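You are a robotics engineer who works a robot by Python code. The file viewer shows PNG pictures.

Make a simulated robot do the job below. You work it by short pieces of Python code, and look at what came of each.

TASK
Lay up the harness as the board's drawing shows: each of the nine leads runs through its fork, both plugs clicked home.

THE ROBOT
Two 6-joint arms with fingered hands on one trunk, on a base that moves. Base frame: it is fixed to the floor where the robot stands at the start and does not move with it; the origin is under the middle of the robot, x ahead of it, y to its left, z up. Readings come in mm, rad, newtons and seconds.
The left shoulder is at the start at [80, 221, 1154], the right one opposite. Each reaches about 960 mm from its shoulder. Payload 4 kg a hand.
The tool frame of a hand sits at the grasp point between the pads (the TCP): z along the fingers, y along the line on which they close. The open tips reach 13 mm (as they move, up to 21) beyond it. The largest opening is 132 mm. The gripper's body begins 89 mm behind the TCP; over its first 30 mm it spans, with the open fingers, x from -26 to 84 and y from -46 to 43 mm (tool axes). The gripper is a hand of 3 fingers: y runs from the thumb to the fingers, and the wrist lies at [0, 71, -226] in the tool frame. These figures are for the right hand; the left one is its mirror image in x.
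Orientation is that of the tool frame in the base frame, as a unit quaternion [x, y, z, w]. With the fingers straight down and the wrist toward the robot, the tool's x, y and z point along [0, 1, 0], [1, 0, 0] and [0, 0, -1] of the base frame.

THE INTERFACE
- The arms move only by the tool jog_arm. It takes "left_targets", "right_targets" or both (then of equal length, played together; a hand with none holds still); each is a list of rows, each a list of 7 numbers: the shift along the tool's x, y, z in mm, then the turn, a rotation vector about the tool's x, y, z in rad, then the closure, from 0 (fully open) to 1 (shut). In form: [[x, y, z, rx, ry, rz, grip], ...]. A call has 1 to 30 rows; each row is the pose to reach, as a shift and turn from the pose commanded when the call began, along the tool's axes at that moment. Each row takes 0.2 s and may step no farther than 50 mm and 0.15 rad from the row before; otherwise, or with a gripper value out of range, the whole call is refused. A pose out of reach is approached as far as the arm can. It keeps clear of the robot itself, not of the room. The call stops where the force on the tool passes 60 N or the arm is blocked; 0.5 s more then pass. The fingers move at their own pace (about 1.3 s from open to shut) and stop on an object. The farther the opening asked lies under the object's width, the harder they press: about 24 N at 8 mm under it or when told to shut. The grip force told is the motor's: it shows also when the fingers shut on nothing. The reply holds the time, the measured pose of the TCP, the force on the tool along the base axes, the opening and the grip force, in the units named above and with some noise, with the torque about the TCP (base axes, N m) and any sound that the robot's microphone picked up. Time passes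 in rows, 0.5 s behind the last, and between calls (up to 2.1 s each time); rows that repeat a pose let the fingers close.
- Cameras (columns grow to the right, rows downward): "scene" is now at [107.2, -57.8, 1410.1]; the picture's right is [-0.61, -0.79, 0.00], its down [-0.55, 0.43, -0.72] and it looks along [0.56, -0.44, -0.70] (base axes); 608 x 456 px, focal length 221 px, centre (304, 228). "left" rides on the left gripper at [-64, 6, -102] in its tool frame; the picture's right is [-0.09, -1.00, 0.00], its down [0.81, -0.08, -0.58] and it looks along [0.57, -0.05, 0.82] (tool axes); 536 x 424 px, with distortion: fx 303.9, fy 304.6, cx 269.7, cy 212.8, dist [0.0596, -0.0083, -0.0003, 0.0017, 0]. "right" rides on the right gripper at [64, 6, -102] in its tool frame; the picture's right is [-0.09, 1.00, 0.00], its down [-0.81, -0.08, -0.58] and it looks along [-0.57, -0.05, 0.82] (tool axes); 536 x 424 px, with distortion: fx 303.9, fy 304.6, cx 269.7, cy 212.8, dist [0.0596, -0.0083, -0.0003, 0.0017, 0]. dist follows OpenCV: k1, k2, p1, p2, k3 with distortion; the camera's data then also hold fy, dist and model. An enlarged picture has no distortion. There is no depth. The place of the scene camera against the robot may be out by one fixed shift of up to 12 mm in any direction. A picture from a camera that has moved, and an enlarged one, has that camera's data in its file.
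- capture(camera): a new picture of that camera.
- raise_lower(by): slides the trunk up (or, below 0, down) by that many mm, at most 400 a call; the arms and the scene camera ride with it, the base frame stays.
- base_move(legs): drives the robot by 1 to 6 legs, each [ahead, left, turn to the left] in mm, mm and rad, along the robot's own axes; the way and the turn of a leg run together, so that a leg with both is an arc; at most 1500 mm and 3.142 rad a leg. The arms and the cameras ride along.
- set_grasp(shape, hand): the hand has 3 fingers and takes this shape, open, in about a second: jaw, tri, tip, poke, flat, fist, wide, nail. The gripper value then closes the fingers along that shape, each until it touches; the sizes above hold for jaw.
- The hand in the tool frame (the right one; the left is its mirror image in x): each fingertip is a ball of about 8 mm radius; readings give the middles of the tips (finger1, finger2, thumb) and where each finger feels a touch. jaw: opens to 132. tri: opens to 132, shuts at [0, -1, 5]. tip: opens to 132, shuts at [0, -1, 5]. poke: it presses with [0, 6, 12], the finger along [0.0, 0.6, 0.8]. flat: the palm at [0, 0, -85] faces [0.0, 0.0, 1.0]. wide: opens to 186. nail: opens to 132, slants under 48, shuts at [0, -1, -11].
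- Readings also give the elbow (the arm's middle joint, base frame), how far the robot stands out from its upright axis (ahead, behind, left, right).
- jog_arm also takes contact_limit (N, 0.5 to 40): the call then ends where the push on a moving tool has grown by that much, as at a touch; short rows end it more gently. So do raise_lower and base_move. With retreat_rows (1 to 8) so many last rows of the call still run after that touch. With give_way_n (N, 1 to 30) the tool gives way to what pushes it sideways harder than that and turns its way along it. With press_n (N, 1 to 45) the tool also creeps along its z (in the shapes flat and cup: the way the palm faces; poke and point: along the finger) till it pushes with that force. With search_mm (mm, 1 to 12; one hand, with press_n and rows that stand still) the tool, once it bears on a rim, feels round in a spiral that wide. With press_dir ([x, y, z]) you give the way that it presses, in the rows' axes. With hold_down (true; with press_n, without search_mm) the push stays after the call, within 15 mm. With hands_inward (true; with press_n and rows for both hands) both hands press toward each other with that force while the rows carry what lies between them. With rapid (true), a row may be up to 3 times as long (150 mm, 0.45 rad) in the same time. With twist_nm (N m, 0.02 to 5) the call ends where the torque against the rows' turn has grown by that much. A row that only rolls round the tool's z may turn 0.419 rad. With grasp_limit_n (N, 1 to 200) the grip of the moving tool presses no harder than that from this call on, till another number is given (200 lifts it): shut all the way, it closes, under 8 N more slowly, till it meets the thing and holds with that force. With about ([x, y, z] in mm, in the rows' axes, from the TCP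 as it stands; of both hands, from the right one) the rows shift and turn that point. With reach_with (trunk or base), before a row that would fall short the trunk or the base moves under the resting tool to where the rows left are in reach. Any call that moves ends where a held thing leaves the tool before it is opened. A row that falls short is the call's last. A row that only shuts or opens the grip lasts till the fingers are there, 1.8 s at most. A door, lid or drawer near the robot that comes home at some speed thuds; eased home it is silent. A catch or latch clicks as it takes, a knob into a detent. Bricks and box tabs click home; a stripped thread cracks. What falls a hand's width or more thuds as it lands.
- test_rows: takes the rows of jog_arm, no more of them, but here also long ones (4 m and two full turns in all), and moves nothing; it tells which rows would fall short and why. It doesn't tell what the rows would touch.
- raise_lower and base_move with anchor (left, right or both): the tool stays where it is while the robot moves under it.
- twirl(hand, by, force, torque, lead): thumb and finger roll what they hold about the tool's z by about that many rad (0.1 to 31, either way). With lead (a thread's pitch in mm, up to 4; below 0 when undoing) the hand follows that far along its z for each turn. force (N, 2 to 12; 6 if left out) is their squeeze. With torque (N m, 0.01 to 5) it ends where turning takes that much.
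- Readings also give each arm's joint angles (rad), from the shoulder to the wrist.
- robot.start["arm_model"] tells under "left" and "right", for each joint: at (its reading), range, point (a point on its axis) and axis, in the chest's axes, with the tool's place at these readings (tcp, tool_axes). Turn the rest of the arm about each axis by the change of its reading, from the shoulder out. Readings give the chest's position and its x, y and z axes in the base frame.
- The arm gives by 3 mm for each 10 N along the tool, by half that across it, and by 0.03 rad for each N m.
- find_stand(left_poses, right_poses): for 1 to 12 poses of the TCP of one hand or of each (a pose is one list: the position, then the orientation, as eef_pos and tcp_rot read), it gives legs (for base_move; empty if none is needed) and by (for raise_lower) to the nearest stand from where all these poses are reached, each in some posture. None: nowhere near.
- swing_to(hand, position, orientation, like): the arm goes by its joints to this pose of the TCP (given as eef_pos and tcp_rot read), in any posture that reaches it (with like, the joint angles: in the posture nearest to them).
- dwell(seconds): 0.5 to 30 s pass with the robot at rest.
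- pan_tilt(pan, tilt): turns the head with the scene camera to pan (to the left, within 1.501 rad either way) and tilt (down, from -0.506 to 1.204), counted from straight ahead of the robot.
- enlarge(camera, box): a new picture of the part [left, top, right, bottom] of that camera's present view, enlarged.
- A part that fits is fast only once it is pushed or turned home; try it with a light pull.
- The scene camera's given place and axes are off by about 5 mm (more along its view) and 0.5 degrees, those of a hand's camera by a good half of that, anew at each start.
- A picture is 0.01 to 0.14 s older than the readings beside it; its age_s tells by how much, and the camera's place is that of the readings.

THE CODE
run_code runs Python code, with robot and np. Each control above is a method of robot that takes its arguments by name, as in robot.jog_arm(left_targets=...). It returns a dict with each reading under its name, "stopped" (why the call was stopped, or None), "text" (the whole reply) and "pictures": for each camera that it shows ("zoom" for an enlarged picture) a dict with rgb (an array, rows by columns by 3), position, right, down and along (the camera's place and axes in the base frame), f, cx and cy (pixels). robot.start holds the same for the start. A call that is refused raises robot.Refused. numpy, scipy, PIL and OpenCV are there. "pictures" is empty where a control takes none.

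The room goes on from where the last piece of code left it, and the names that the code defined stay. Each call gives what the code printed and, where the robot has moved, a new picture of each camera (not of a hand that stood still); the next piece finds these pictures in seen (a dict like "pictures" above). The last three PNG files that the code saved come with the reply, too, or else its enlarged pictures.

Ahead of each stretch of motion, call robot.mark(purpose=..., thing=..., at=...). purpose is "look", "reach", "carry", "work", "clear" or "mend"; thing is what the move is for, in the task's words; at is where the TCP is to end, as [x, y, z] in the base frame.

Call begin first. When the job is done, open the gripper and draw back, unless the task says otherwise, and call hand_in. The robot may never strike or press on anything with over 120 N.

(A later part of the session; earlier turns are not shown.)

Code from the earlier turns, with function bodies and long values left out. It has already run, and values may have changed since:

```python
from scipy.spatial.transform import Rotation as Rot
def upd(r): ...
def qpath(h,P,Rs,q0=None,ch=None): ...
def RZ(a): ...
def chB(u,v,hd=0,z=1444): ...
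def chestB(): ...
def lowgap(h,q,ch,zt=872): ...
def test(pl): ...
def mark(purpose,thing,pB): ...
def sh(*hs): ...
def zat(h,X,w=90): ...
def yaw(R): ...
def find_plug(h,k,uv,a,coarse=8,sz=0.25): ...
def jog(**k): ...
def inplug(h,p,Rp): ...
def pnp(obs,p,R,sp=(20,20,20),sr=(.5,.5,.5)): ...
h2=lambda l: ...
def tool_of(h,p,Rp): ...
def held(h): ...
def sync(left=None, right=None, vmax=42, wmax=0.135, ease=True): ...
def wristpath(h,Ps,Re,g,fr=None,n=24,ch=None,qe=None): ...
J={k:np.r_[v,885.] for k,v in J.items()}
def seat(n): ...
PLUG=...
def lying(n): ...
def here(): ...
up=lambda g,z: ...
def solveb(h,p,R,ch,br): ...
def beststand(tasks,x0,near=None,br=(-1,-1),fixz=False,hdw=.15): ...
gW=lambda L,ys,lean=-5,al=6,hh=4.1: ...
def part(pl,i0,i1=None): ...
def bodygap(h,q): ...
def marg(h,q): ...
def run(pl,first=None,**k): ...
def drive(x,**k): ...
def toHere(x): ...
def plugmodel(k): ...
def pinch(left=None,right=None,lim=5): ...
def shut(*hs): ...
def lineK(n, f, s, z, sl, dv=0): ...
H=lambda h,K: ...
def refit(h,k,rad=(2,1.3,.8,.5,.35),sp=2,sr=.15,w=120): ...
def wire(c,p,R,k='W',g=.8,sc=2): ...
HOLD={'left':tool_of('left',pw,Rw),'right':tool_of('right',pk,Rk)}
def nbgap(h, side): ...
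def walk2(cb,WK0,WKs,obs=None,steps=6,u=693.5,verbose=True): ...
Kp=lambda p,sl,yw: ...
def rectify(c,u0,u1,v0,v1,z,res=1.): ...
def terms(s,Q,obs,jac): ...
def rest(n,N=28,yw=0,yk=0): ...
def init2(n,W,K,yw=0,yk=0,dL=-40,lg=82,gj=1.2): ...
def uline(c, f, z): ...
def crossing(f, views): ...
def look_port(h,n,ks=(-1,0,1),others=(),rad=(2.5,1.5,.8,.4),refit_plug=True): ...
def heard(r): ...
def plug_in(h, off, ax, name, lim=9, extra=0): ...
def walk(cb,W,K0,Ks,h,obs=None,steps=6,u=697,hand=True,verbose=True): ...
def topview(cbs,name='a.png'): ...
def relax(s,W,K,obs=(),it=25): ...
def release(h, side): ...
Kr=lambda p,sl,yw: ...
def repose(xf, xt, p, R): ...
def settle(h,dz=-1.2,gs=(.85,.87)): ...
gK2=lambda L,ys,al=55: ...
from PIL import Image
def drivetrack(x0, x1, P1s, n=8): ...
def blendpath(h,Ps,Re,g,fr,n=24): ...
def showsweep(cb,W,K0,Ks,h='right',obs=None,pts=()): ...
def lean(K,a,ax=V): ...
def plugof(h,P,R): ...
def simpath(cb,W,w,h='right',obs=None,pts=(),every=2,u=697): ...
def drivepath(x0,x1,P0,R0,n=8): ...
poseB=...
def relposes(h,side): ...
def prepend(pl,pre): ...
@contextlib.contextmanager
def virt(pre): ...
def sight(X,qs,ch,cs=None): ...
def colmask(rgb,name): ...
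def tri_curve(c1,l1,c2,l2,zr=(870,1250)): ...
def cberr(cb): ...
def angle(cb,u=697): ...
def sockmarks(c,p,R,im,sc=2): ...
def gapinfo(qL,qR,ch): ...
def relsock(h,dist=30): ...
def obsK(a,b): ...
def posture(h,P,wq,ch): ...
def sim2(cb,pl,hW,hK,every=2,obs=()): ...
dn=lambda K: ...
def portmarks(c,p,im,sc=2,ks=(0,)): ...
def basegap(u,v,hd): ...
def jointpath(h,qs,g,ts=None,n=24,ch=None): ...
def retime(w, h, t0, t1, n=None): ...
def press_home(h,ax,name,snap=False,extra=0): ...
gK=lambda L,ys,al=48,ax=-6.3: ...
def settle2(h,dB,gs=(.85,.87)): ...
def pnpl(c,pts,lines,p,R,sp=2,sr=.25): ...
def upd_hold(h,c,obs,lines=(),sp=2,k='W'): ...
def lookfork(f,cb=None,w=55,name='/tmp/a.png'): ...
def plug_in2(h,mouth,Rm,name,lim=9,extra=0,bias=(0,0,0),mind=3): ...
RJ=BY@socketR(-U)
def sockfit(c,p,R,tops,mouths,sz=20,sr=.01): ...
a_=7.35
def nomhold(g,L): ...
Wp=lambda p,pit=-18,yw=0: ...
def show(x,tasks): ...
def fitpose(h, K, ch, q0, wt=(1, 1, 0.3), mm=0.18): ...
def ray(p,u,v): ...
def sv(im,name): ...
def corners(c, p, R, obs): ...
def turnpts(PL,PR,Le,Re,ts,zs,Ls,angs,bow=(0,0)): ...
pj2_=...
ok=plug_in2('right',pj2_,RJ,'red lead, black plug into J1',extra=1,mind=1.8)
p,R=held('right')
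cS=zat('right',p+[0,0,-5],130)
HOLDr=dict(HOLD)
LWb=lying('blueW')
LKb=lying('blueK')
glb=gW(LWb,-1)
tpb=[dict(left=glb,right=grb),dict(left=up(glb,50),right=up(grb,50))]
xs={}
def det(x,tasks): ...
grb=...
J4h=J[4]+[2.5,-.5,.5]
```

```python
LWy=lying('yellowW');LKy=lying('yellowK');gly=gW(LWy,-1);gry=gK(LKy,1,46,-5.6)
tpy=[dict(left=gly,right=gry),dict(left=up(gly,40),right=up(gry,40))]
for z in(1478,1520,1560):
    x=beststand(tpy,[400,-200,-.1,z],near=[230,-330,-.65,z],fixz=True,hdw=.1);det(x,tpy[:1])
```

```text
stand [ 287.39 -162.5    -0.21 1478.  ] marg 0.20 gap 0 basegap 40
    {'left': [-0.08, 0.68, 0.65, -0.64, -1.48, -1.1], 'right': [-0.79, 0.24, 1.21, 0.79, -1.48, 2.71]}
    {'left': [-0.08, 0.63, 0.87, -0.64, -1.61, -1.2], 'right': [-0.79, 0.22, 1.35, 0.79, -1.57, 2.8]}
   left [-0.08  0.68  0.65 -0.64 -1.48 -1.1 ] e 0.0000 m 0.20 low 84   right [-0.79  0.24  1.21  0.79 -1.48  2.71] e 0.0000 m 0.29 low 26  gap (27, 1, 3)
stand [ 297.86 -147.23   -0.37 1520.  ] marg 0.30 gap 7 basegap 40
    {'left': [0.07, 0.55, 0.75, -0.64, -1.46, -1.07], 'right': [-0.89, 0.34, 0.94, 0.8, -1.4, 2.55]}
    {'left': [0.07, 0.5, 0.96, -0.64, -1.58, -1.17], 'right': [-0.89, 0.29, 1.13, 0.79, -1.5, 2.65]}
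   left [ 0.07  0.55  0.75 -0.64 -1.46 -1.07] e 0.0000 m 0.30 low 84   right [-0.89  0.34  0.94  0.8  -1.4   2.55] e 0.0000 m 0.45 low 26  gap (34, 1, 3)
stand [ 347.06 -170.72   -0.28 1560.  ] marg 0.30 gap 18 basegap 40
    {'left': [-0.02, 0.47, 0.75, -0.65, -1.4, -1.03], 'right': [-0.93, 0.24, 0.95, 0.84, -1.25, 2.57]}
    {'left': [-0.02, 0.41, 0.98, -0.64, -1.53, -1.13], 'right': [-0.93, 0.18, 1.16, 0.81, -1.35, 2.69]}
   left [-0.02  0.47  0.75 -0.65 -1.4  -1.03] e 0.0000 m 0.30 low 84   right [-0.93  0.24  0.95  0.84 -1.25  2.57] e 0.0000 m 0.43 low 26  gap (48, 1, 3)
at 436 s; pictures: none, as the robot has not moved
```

```python
x0=here();xb=[295,-118,1.11,1478];ch=chestB();grb=gK(LKb,1,47,-5.6)
def rob(x,a,b,z): return np.r_[np.array(x[:2])+RZ(x[2])[:2,:2]@[a,b],z]
pre={'right':relsock('right',34)}
with virt(pre):
    P0=poseB('right')[0];print(P0.round())
    Re_=rob(x0,470,-330,1060);Le_=rob(x0,440,20,1050);print(Re_.round(),Le_.round())
    wr=wristpath('right',[P0+[-28,-8,52],[530,-480,1030],[455,-650,1055],Re_],None,.82,[.05,.3,.65,1],qe=np.array([-.7,-1.6,.1]),n=32)
    wl=retime(wristpath('left',[[760,-440,1045],Le_],None,.82,[.5,1],qe=np.array([.5,-1.75,1.2]),n=32),'left',.3,1)
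    pl=sync(wl,wr)
    print(np.c_[pl['right'][0],pl['left'][0]].round()[::2])
    Qr=qpath('right',*pl['right'][:2],ch=ch)[0];Ql=qpath('left',*pl['left'][:2],ch=ch)[0];print(np.c_[Qr,Ql][::2].round(2))
    x1=xb[:3]+[x0[3]]
    print(drivetrack(x0,x1,[repose(x0,x1,Le_,np.eye(3))[0],repose(x0,x1,Re_,np.eye(3))[0]]))
pl=prepend(pl,pre);test(pl)
```

```text
[ 641. -359.  928.]
[ 384. -829. 1060.] [ 596. -549. 1050.]
left rows 21 ikerr 0.000 marg 0.26 dq 0.06 low 177 qend [-0.43 -0.12  2.15  0.5  -1.75  1.2 ]
right rows 21 ikerr 0.000 marg 0.28 dq 0.20 low 117 qend [-0.1  -0.32  2.13 -0.7  -1.6   0.1 ]
armgap 62 at 0
dist [247. 271. 290. 306. 309. 308. 308. 307. 313. 332. 351.]
[[ 636. -360.  947.  871. -340. 1020.]
 [ 604. -374.  989.  871. -341. 1020.]
 [ 572. -414. 1009.  857. -356. 1026.]
 [ 537. -468. 1027.  831. -381. 1034.]
 [ 514. -511. 1037.  803. -405. 1040.]
 [ 492. -559. 1045.  772. -430. 1044.]
 [ 470. -613. 1052.  736. -458. 1046.]
 [ 447. -669. 1056.  695. -487. 1048.]
 [ 423. -729. 1058.  651. -515. 1049.]
 [ 398. -792. 1060.  612. -539. 1050.]
 [ 384. -829. 1060.  596. -549. 1050.]]
[[-1.12 -0.19  1.71  0.12 -0.38  2.1   0.32 -0.2   2.05  0.15 -1.55  0.31]
 [-1.15 -0.31  1.89  0.05 -0.47  1.94  0.32 -0.2   2.05  0.15 -1.55  0.31]
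 [-1.13 -0.42  2.02 -0.02 -0.59  1.76  0.28 -0.21  2.08  0.18 -1.57  0.38]
 [-1.06 -0.53  2.13 -0.1  -0.7   1.57  0.2  -0.23  2.12  0.22 -1.59  0.5 ]
 [-0.99 -0.59  2.19 -0.18 -0.82  1.38  0.13 -0.24  2.16  0.26 -1.62  0.6 ]
 [-0.88 -0.63  2.23 -0.26 -0.95  1.17  0.04 -0.24  2.19  0.31 -1.64  0.71]
 [-0.73 -0.64  2.26 -0.35 -1.08  0.96 -0.06 -0.23  2.2   0.35 -1.67  0.83]
 [-0.56 -0.61  2.26 -0.44 -1.21  0.73 -0.17 -0.21  2.2   0.4  -1.69  0.95]
 [-0.37 -0.54  2.24 -0.54 -1.36  0.49 -0.29 -0.18  2.19  0.45 -1.72  1.07]
 [-0.2  -0.41  2.18 -0.64 -1.51  0.24 -0.39 -0.14  2.17  0.48 -1.74  1.16]
 [-0.1  -0.32  2.13 -0.7  -1.6   0.1  -0.43 -0.12  2.15  0.5  -1.75  1.2 ]]
[[ 596. -549.  384. -829.  127.]
 [ 671. -453.  529. -774.  139.]
 [ 722. -343.  657. -688.  125.]
 [ 747. -224.  762. -575.   76.]
 [ 744. -103.  839. -441.   38.]
 [ 713.   14.  883. -293.   27.]
 [ 657.  122.  892. -139.   45.]
 [ 577.  213.  866.   13.   51.]
 [ 478.  284.  805.  155.   35.]]
every row is in reach
at 436 s; pictures: scene
```

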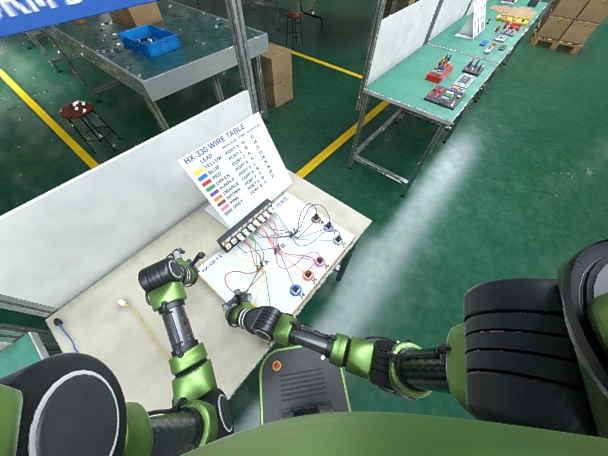

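```python
mark('clear','red lead, black plug',pl['right'][0][-1]);r=run(pl);sh()
cs=zat('scene',np.array([680,-440,920.]),120);Image.fromarray(cs['rgb']).resize((1216,912),Image.BICUBIC).save('/tmp/a.png');cR1=cs
```

```text
['stops so far: 1']
t 442.4 left [ 596.  -546.6 1050.1] F [-0.7 -0.4 -0.1] w 24.4 gf 0.1 tips [[-11.7, 19.7, 5.4], [12.1, 19.3, 4.9], [-0.2, -20.6, 4.0]] []
t 442.4 right [ 380.2 -827.7 1064.3] F [ 0.9 -0.3 -0.3] w 23.3 gf 0.1 tips [[11.7, 20.2, 5.3], [-11.6, 19.7, 5.2], [0.5, -21.5, 4.0]] []
at 442 s; pictures: scene, right, left, a.png
```

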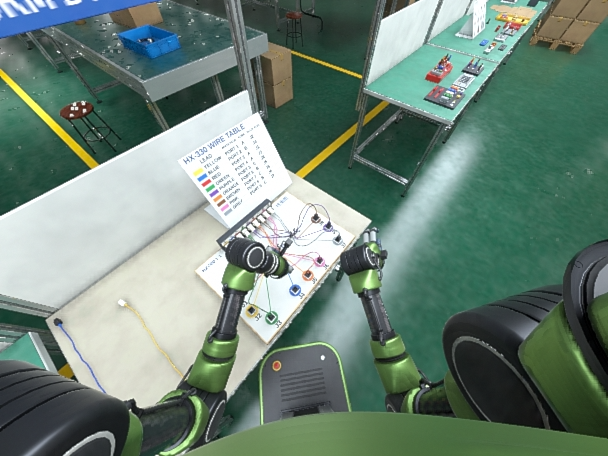

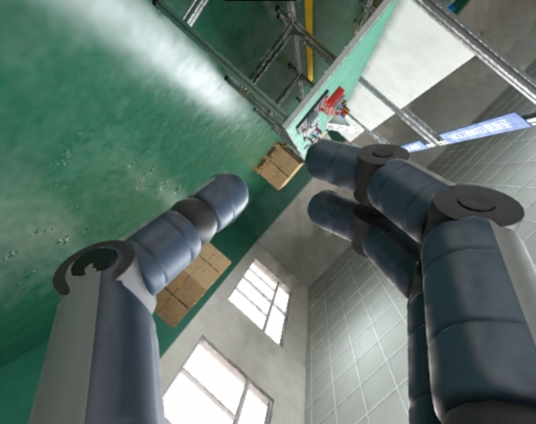

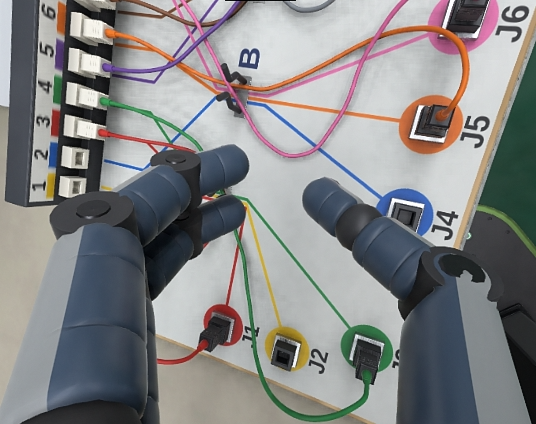

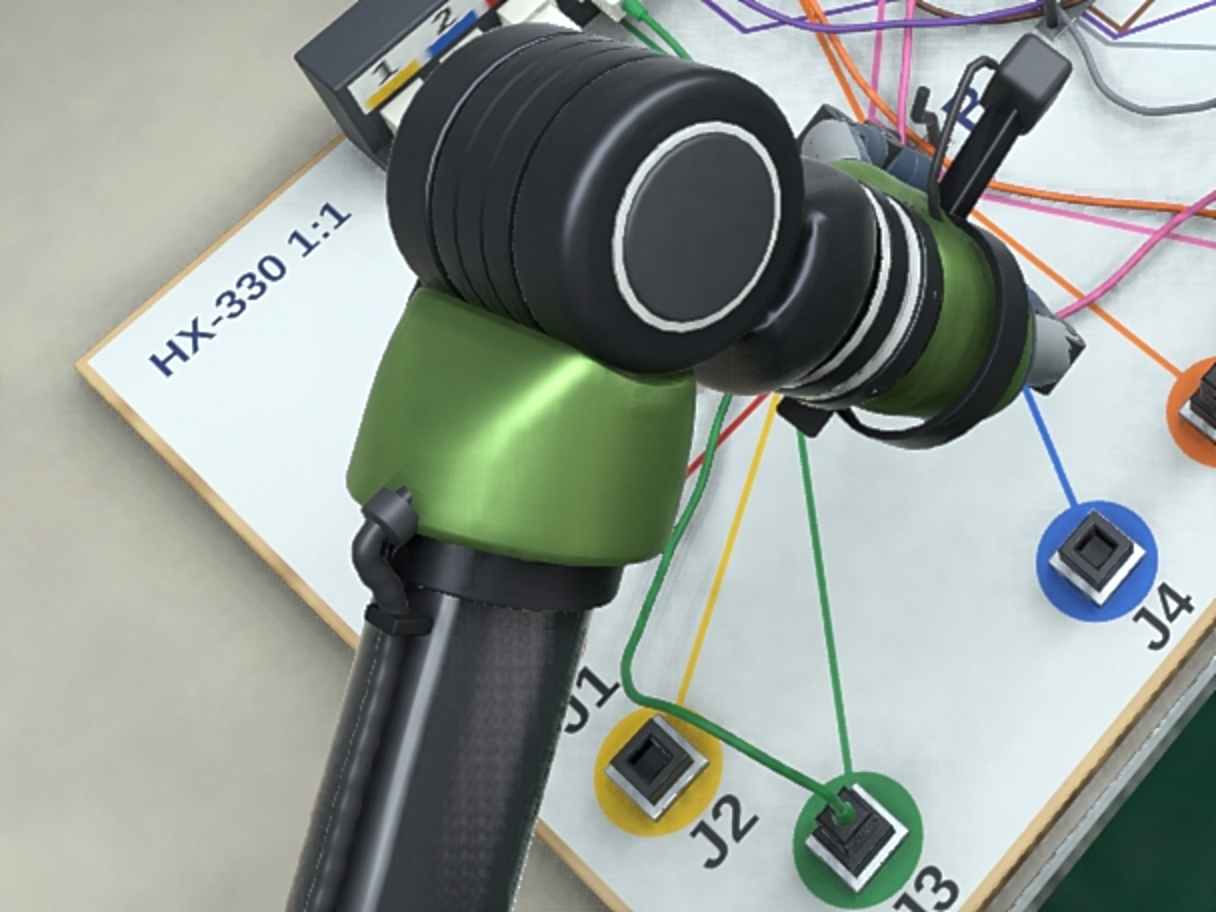

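```python
mark('reach','blue lead',glb[0]);r=drive(xb)
if not r['stopped']: r=upd(robot.raise_lower(by=float(xb[3]-here()[3])))
print(here(),basegap(*here()[:3]));sh()
```

```text
drive stopped in leg 1: the robot was blocked (the scanner: something stands in the base's way); the commanded pose is now the measured one [ 300.1  -121.12    1.07 1522.  ]
[ 300.098 -121.125    1.068 1522.   ] 40.0804977441353
t 451.3 left [ 490.9  275.5 1048.9] F [-0.3  0.3  0. ] w 24.4 gf 0.1 tips [[-11.7, 19.7, 5.4], [12.1, 19.3, 4.9], [-0.2, -20.6, 4.0]] []
t 451.3 right [ 811.9  130.4 1063.3] F [-0.6 -0.8  0.8] w 23.3 gf 0.1 tips [[11.7, 20.2, 5.3], [-11.6, 19.7, 5.2], [0.5, -21.5, 4.0]] []
at 451 s; pictures: scene, right, left
```

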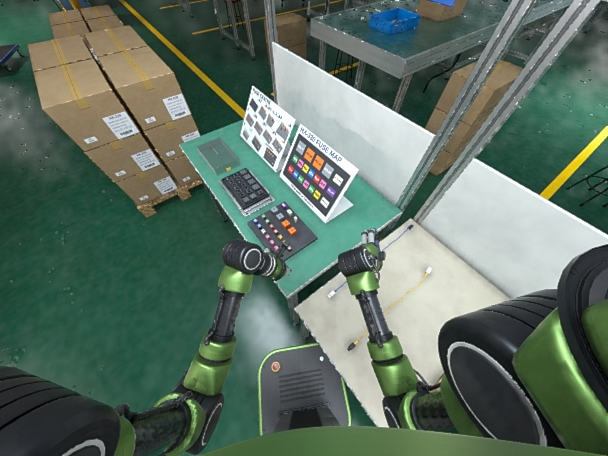

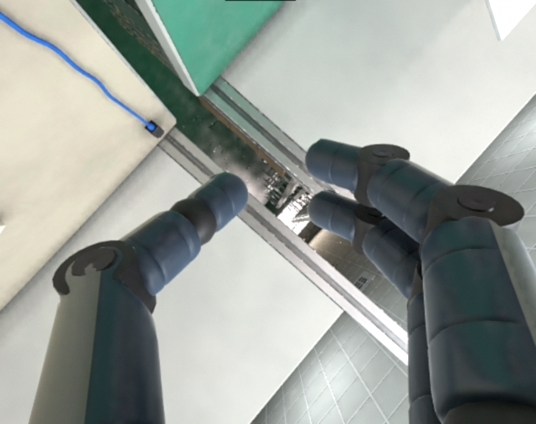

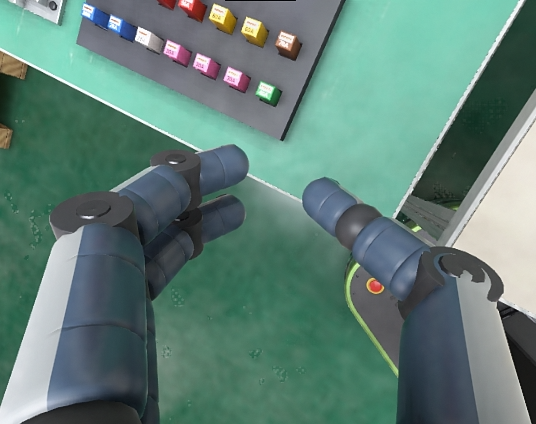

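```python
x0=here()
pK,RK,im2=find_plug('right','K',PLUG['blueK'][:2],0,10);sv(im2,'/tmp/b.png')
pW,RW,im1=find_plug('scene','W',PLUG['blueW'][:2],np.pi,10);sv(im1,'/tmp/a.png')
for z in(1478,1465):
    det(list(x0[:3])+[z],[dict(left=glb,right=grb),dict(left=up(glb,20),right=up(grb,20)),dict(left=up(glb,50),right=up(grb,50))])
cs=zat('scene',np.array([1130,113,860.]),60);Image.fromarray(cs['rgb']).resize((1216,912),Image.BICUBIC).save('/tmp/c.png')
```

```text
right K [1128.6  115.   858.2] yaw 1.4 res 0.01
Traceback (most recent call last):
  File "code29", line 26, in finger_caps
    P,R=PR or poseB(h);out=[]
              ~~~~~^^^
  File "code136", line 4, in poseB
    def poseB(h): return VIRT[h] if h in VIRT else _poseB(h)
                                                   ~~~~~~^^^
  File "code16", line 7, in poseB
    p,R=pose(h);return W2B(p),RZ(-TH)@R
        ~~~~^^^
  File "code6", line 9, in pose
    def pose(h): return np.array(ST[h+'_eef_pos'],float),Rot.from_quat(ST[h+'_tcp_rot']).as_matrix()
                                 ~~^^^^^^^^^^^^^^
KeyError: 'scene_eef_pos'
at 451 s; pictures: b.png
```

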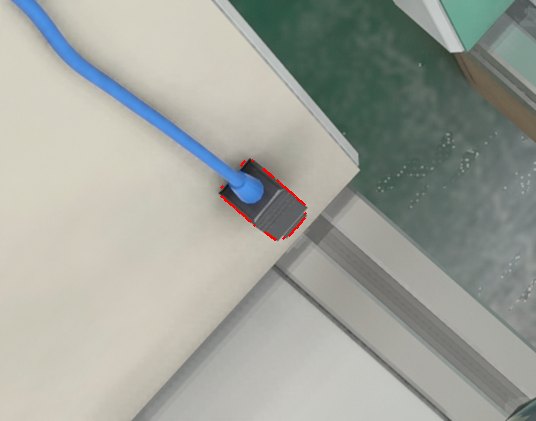

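```python
c=zat('right',np.array([1130,113,858.])+[4,0,0],120)
def onz(c,u,v,z):
    o,dd=ray(c,u,v);return o+dd*(z-o[2])/dd[2]
for q in[(357,170),(275,262),(135,418),(215,0)]: print(q,onz(c,*q,850).round())
LKb=(pK,RK);grb=gK(LKb,1,47,-5.6)
for z in(1478,1465):
    det(list(x0[:3])+[z],[dict(left=glb,right=grb),dict(left=up(glb,20),right=up(grb,20)),dict(left=up(glb,50),right=up(grb,50))])
cs=zat('scene',np.array([620,102,860.]),30);Image.fromarray(wire(cs,*LWb,'W',1.)).save('/tmp/c.png')
```

```text
(357, 170) [1184.  145.  850.]
(275, 262) [1184.  100.  850.]
(135, 418) [1185.   25.  850.]
(215, 0) [1051.  147.  850.]
   left [-0.89  0.44  1.05  0.56 -1.84  1.27] e 0.0000 m 0.17 low 84   right [ 0.42  0.62  0.59 -0.82 -1.35 -0.04] e 0.0001 m 0.14 low 24  gap (57, 3, 1)
   left [-0.89  0.43  1.13  0.57 -1.89  1.3 ] e 0.0000 m 0.12 low 104   right [ 0.42  0.57  0.74 -0.81 -1.42 -0.12] e 0.0000 m 0.29 low 44  gap (50, 3, 1)
   left [-0.89  0.43  1.23  0.59 -1.97  1.36] e 0.0000 m 0.04 low 134   right [ 0.42  0.53  0.91 -0.8  -1.5  -0.21] e 0.0000 m 0.46 low 74  gap (40, 3, 1)
   left [-0.89  0.44  1.1   0.56 -1.87  1.29] e 0.0000 m 0.13 low 84   right [ 0.42  0.59  0.7  -0.81 -1.4  -0.09] e 0.0000 m 0.25 low 24  gap (52, 3, 1)
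   left [-0.89  0.43  1.17  0.58 -1.93  1.33] e 0.0000 m 0.08 low 104   right [ 0.42  0.55  0.82 -0.8  -1.46 -0.16] e 0.0000 m 0.37 low 44  gap (46, 3, 1)
   left [-0.89  0.43  1.27  0.6  -2.    1.38] e 0.0000 m 0.01 low 134   right [ 0.42  0.52  0.96 -0.8  -1.53 -0.24] e 0.0001 m 0.47 low 74  gap (37, 3, 1)
at 451 s; pictures: c.png
```

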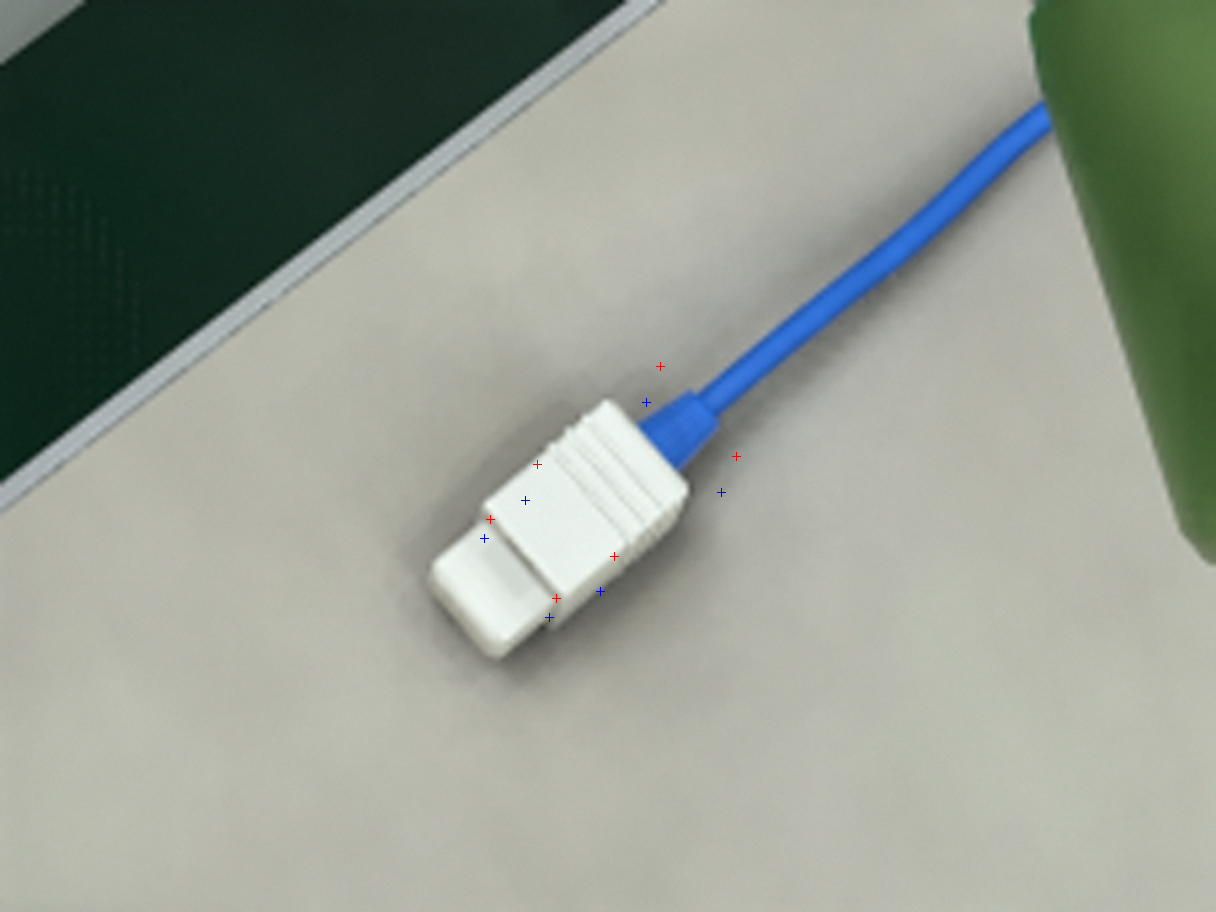

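```python
mark('reach','blue lead, both plugs',glb[0]);r=upd(robot.raise_lower(by=float(1477-here()[3])));print(here());ch=chestB()
LWb=(np.array([612.5,102.,857.8]),RZ(np.pi));glb=gW(LWb,-1)
PL,PR=poseB('left')[0],poseB('right')[0]
wl=wristpath('left',[[560,190,985],up(glb,62)[0]+[-8,12,0],up(glb,20)[0]],glb[1],.82,[.45,.9,1],n=30)
wr=wristpath('right',[[960,118,1000],up(grb,68)[0]+[-42,0,0],up(grb,20)[0]+[-3,0,0]],grb[1],.82,[.45,.88,1],n=30)
pl=sync(wl,wr,vmax=40);test(pl)
print(np.c_[qpath('left',*pl['left'][:2],ch=ch)[0],qpath('right',*pl['right'][:2],ch=ch)[0]].round(2))
```

```text
[ 300.79  -121.33     1.068 1477.1  ]
left rows 11 ikerr 0.000 marg 0.10 dq 0.18 low 92 qend [-0.88  0.41  1.17  0.57 -1.91  1.31]
right rows 11 ikerr 0.000 marg 0.29 dq 0.24 low 32 qend [ 0.42  0.56  0.77 -0.81 -1.43 -0.13]
armgap 32 at 7
dist [358. 384. 416. 448. 487. 499.]
every row is in reach
[[-0.46 -0.12  2.15  0.51 -1.76  1.2  -0.07 -0.3   2.11 -0.71 -1.6   0.1 ]
 [-0.52 -0.09  2.12  0.51 -1.78  1.21  0.02 -0.24  2.05 -0.72 -1.58  0.07]
 [-0.58 -0.06  2.07  0.52 -1.79  1.23  0.1  -0.17  1.97 -0.73 -1.56  0.05]
 [-0.64 -0.02  2.02  0.53 -1.81  1.24  0.18 -0.09  1.87 -0.74 -1.54  0.02]
 [-0.7   0.03  1.95  0.54 -1.83  1.25  0.24 -0.01  1.77 -0.76 -1.52 -0.01]
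 [-0.76  0.08  1.86  0.54 -1.85  1.27  0.29  0.08  1.63 -0.77 -1.5  -0.04]
 [-0.81  0.14  1.74  0.55 -1.87  1.28  0.33  0.17  1.48 -0.78 -1.48 -0.06]
 [-0.85  0.22  1.58  0.56 -1.89  1.3   0.37  0.27  1.3  -0.79 -1.46 -0.09]
 [-0.87  0.3   1.4   0.57 -1.9   1.3   0.4   0.41  1.05 -0.8  -1.44 -0.11]
 [-0.88  0.37  1.25  0.57 -1.91  1.31  0.42  0.52  0.85 -0.8  -1.44 -0.12]
 [-0.88  0.41  1.17  0.57 -1.91  1.31  0.42  0.56  0.77 -0.81 -1.43 -0.13]]
at 452 s; pictures: scene, right, left
```

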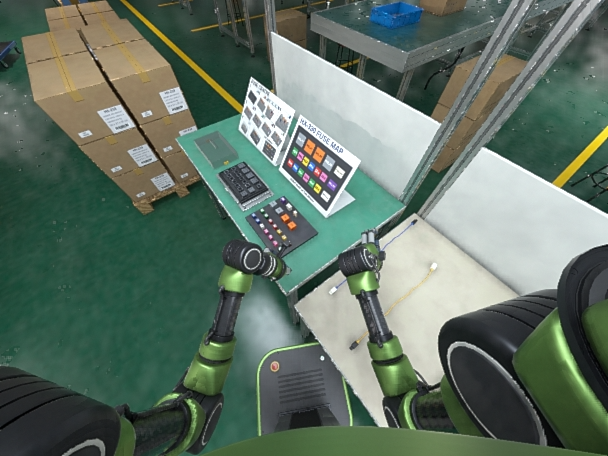

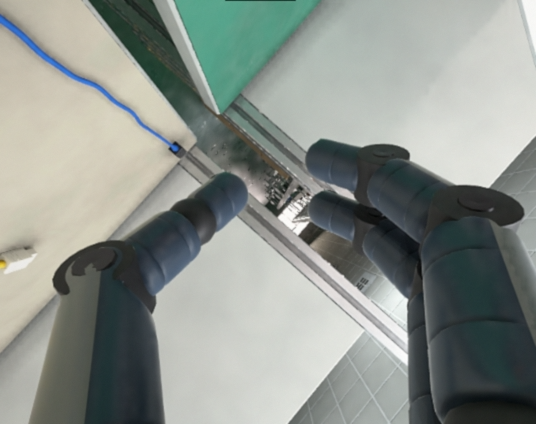

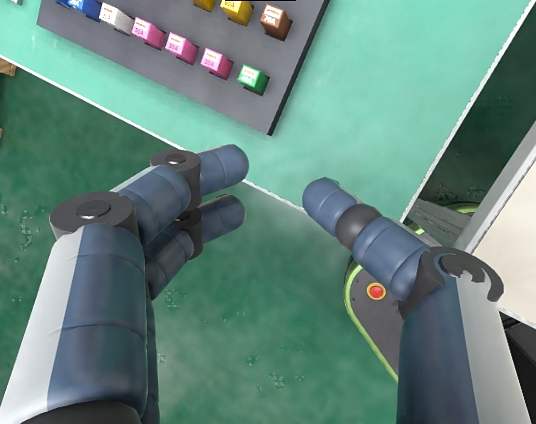

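```python
r=run(pl);sh()
pW,RW,im1=find_plug('left','W',LWb[0][:2],np.pi,8);sv(im1,'/tmp/a.png')
cK=zat('right',LKb[0],100);Image.fromarray(wire(cK,*LKb,'K',.55)).save('/tmp/b.png')
```

```text
['stops so far: 2']
t 455.8 left [620.7 101.3 885.6] F [-0.8  0.3 -0.8] w 24.4 gf 0.0 tips [[-11.7, 19.7, 5.4], [12.1, 19.3, 4.9], [-0.2, -20.6, 4.0]] []
t 455.8 right [1120.   113.4  887.6] F [ 0.   0.6 -0.4] w 23.3 gf 0.1 tips [[11.7, 20.2, 5.3], [-11.6, 19.7, 5.2], [0.5, -21.5, 4.0]] []
left W [618.  101.6 858. ] yaw -178.8 res 0.03
at 456 s; pictures: scene, right, left, a.png, b.png
```

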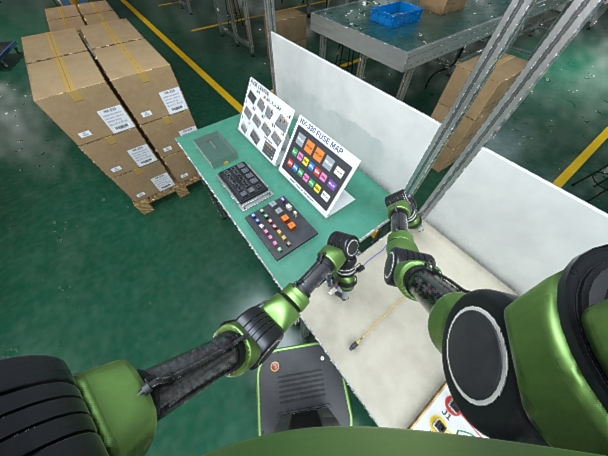

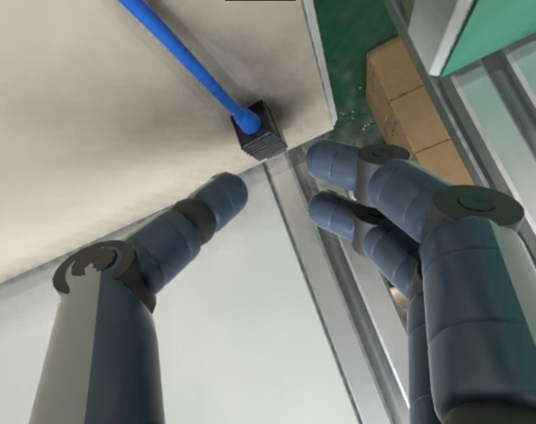

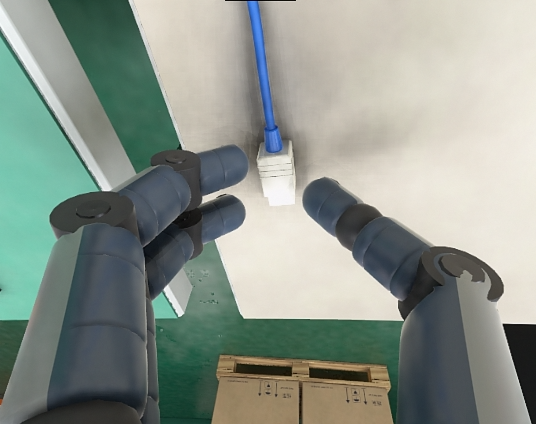

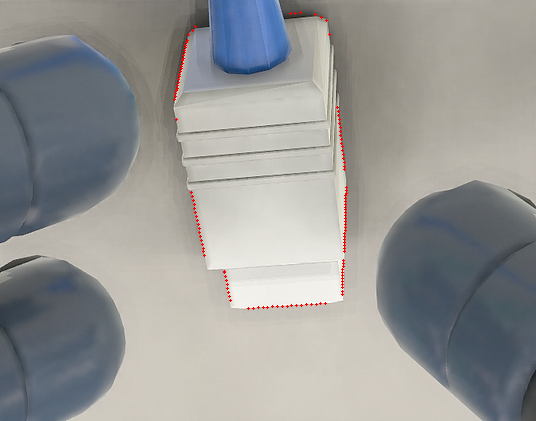

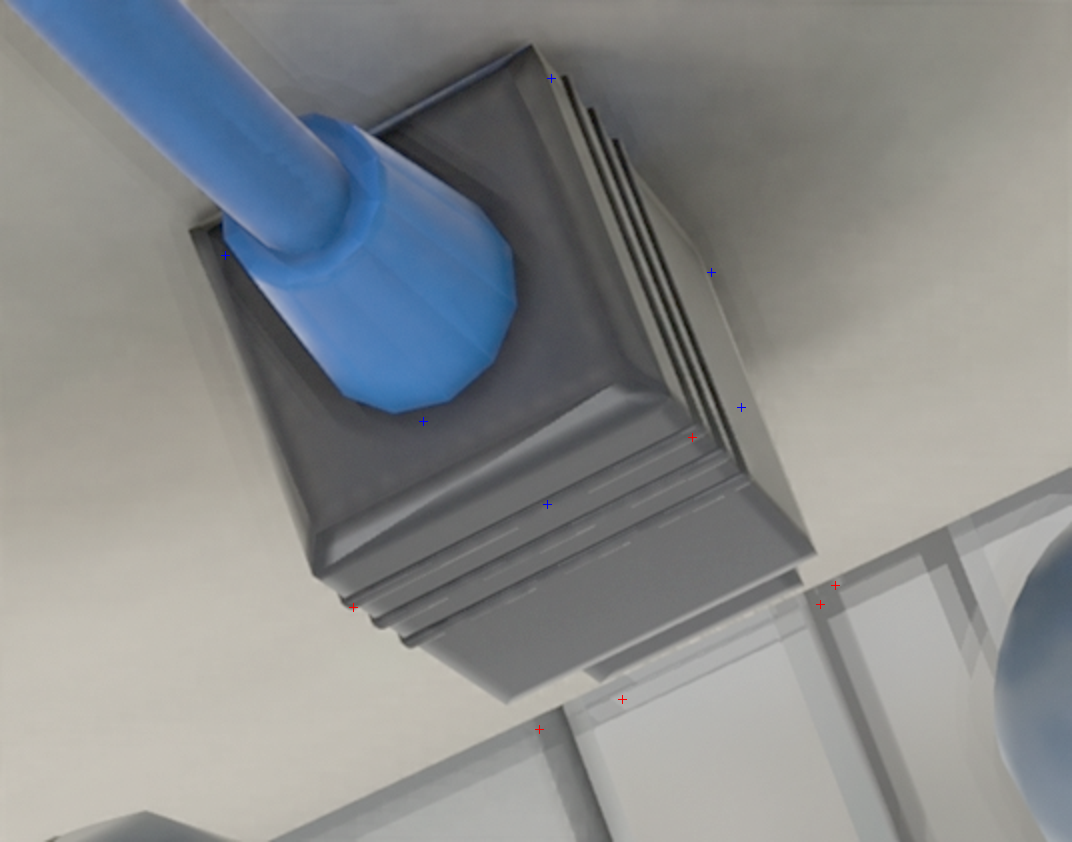

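```python
pts=[((-9.6,a_,-a_),(532,44)),((-9.6,-a_,-a_),(189,230)),((-9.6,-a_,a_),(313,573)),((-9.6,a_,a_),(671,392)),((11,-a_,a_),(507,703)),((11,a_,a_),(817,552)),((19.3,4.9,5.1),(803,584)),((19.3,-4.9,5.1),(600,683))]
p2,R2=pnp([(cK,h2(pts))],*LKb,(20,20,1),(.02,.02,.5));print(p2.round(1),yaw(R2))
LKb=(p2,RZ(np.radians(yaw(R2))));LWb=(pW,RW)
glb=gW(LWb,-1);grb=gK(LKb,1,46,-5.2);print(glb[0].round(1),grb[0].round(1))
det(here(),[dict(left=glb,right=grb)])
mark('reach','blue lead, both plugs',glb[0]);r=pinch(left=glb,right=up(grb,.6))
for h,g,L in(('left',glb,LWb),('right',grb,LKb)): print(h,(g[0]-poseB(h)[0]).round(1));inplug(h,*L)
cW=zat('left',LWb[0],110);cK=zat('right',LKb[0],110)
Image.fromarray(wire(cW,*LWb,'W',1.2)).save('/tmp/a.png');Image.fromarray(wire(cK,*LKb,'K',.55)).save('/tmp/b.png')
```

```text
pnp rms mm 0.08
[1124.5  115.3  858.6] 1.0242536880025943
[627.1 100.6 865.8] [1120.   113.4  868.6]
   left [-0.88  0.42  1.09  0.57 -1.84  1.29] e 0.0000 m 0.17 low 84   right [ 0.42  0.59  0.66 -0.8  -1.39 -0.07] e 0.0000 m 0.21 low 26  gap (58, 3, 1)
['stops so far: 2']
t 457.2 left [627.9 100.  865.5] F [-1.1  0.1  2.4] w 24.9 gf 0.1 tips [[-11.7, 19.7, 5.4], [12.1, 19.3, 4.9], [-0.2, -20.6, 4.0]] [('left_touch', [None, None, [-5.5, -21.6, 13.4]])]
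t 457.2 right [1120.6  112.6  870.5] F [-0.5 -0.1  1. ] w 23.3 gf 0.1 tips [[11.7, 20.2, 5.3], [-11.6, 19.7, 5.2], [0.5, -21.5, 4.0]] [('right_touch', [None, None, [5.6, -22.6, 15.1]])]
left [-0.8  0.6  0.3]
left tips [[-25.1, -15.2, 1.9], [-2.0, -20.0, 5.2], [-4.9, 21.5, 2.4]] touch [None, None, [-8.9, 22.9, -7.6]]
right [-0.5  0.8 -1.9]
right tips [[-2.6, 20.5, 5.8], [12.3, 11.5, 21.2], [-6.8, -22.4, 3.2]] touch [None, None, [-2.4, -21.6, -8.3]]
at 457 s; pictures: scene, right, left, a.png, b.png
```

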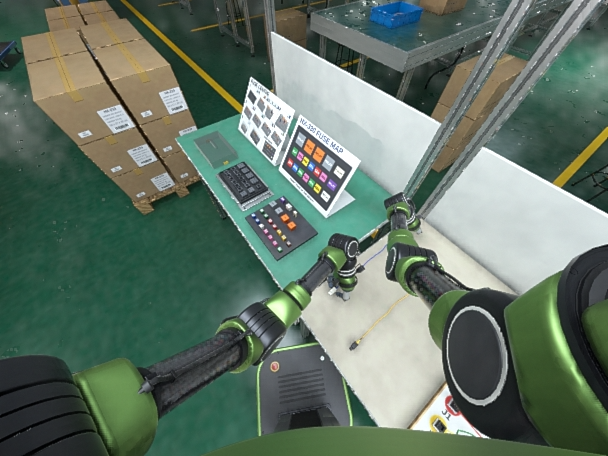

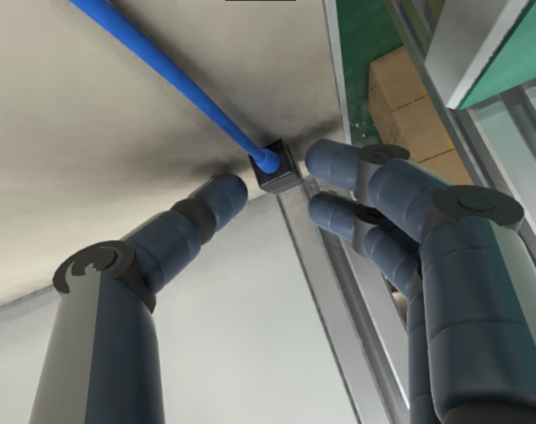

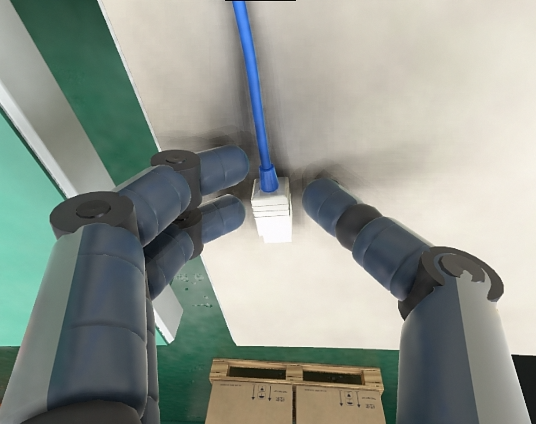

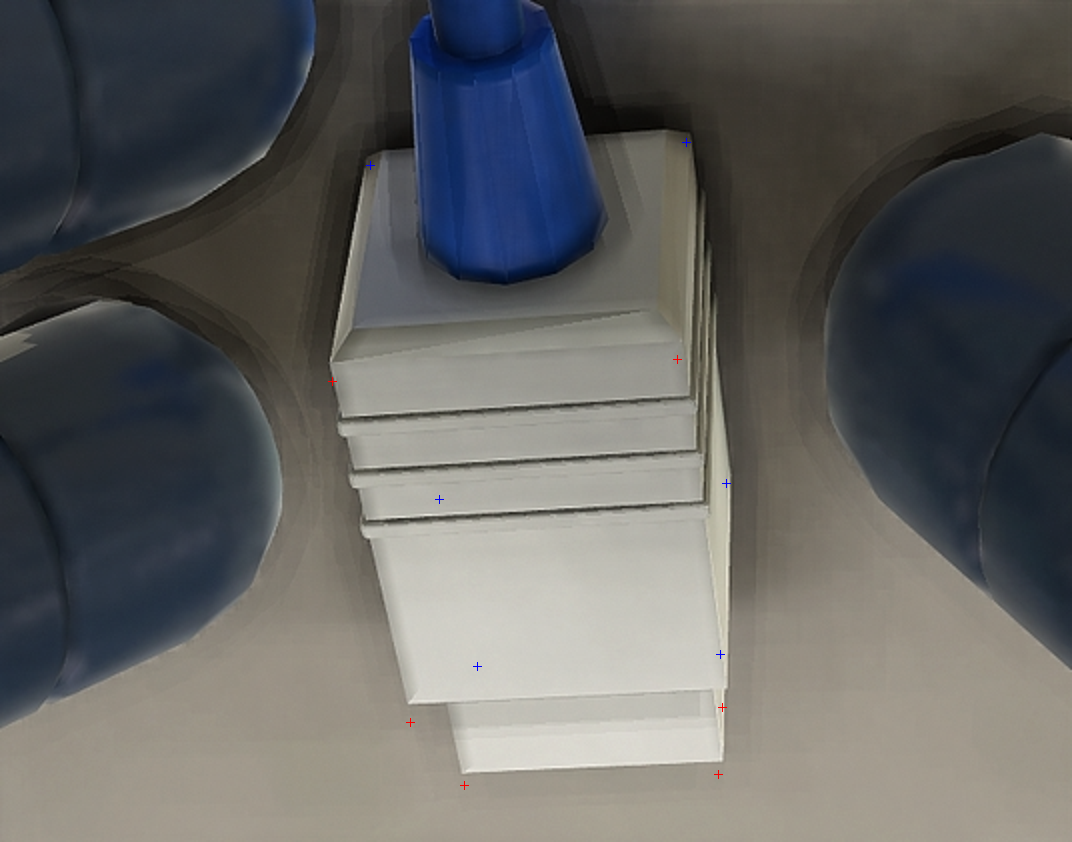

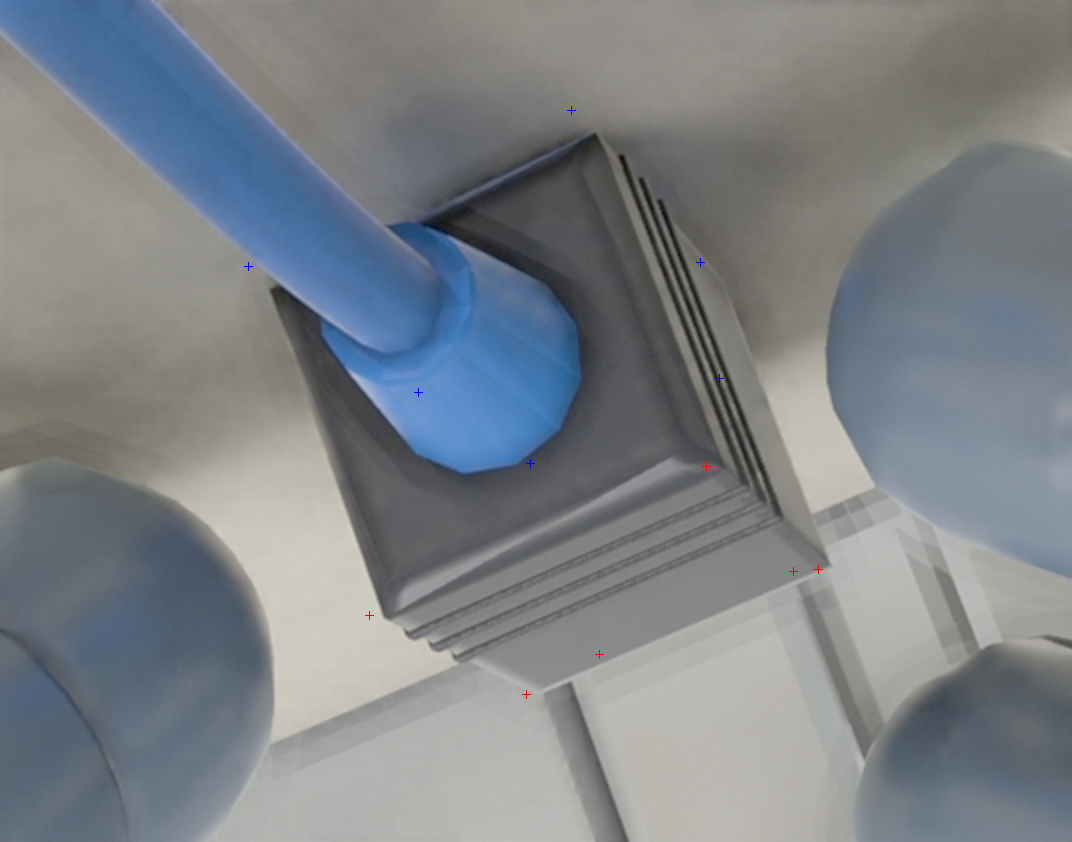

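```python
oW=corners(cW,*LWb,[((-9.6,7.3,7.8),(330,362)),((-9.6,7.3,7.8),(685,341)),((11,7.3,7.8),(409,704)),((11,7.3,7.8),(727,687)),((19.3,6.3,4.2),(463,773)),((19.3,6.3,4.2),(724,761)),((-9.6,7.3,-7.8),(367,154)),((-9.6,7.3,-7.8),(692,133))])
pW,RW=pnp([(cW,h2(oW))],*LWb,(3,3,3),(.02,.02,.1));print(pW.round(1),yaw(RW))
oK=corners(cK,*LKb,[((-9.6,a_,-a_),(597,132)),((-9.6,a_,-a_),(270,289)),((-9.6,a_,a_),(385,617)),((-9.6,a_,a_),(724,466)),((11,a_,a_),(539,693)),((11,a_,a_),(831,564))])
pK,RK=pnp([(cK,h2(oK))],*LKb,(3,3,3),(.02,.02,.1));print(pK.round(1),yaw(RK))
LWb=(pW,RZ(np.radians(yaw(RW))));LKb=(pK,RZ(np.radians(yaw(RK))));glb=gW(LWb,-1);grb=gK(LKb,1,46,-5.2)
for h,g,L in(('left',glb,LWb),('right',grb,LKb)): print(h,(g[0]-poseB(h)[0]).round(1),np.degrees(Rot.from_matrix(g[1]@poseB(h)[1].T).as_rotvec()).round(1));inplug(h,*L)
```

```text
pnp rms mm 0.16
[618.3 101.5 857.2] -178.84077427328327
pnp rms mm 0.04
[1125.8  115.6  858.8] 1.1086143631811822
left [-0.5  0.5 -0.4] [0.3 0.  0.2]
left tips [[-24.8, -15.3, 2.6], [-1.7, -20.1, 5.9], [-4.7, 21.4, 3.1]] touch [None, None, [-8.6, 22.8, -6.9]]
right [ 0.8  1.2 -1.6] [ 0.3 -0.1 -0.4]
right tips [[-3.9, 20.1, 5.5], [11.0, 11.2, 21.0], [-8.1, -22.8, 2.9]] touch [None, None, [-3.8, -21.9, -8.5]]
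at 457 s; pictures: none, as the robot has not moved
```

```python
r=jog(left_targets=settle2('left',(-.5,.5,-1.2)),right_targets=settle2('right',(.8,1.0,-1.3),(.86,.88)));sh()
for h,L in(('left',LWb),('right',LKb)): HOLD[h]=tool_of(h,*L);inplug(h,*L)
cW=zat('left',LWb[0],115);cK=zat('right',LKb[0],110)
Image.fromarray(wire(cW,*LWb,'W',1.2)).save('/tmp/a.png');Image.fromarray(wire(cK,*LKb,'K',.55)).save('/tmp/b.png')
```

```text
['stops so far: 2']
t 458.9 left [627.2  99.5 863.5] F [ 1.4 -1.1  1.4] w 17.5 gf 24.3 tips [[-12.4, 12.0, 3.2], [11.6, 14.1, 4.2], [0.2, -11.3, 1.2]] [('left_touch', [[-10.7, 7.0, 6.0], [11.0, 8.6, 3.4], [0.6, -5.1, 1.9]])]
t 458.9 right [1119.3  113.9  868.4] F [-0.4 -0.1 -0.4] w 12.8 gf 23.9 tips [[11.9, 15.9, 4.7], [-11.8, 1.0, -0.6], [-0.3, -7.1, -0.1]] [('right_touch', [[9.2, 11.5, 4.3], None, [2.2, -2.0, 0.6]])]
left tips [[-23.3, -7.0, 2.3], [-0.4, -14.4, 4.3], [-6.0, 13.1, 4.5]] touch [[-20.2, -2.8, -0.5], [0.2, -8.8, 4.7], [-7.0, 6.9, 4.2]]
right tips [[-6.7, 17.5, 2.6], [1.0, -5.0, 18.1], [-8.1, -8.3, 8.0]] touch [[-6.4, 12.5, 3.5], None, [-8.0, -2.7, 7.2]]
at 459 s; pictures: scene, right, left, a.png, b.png
```

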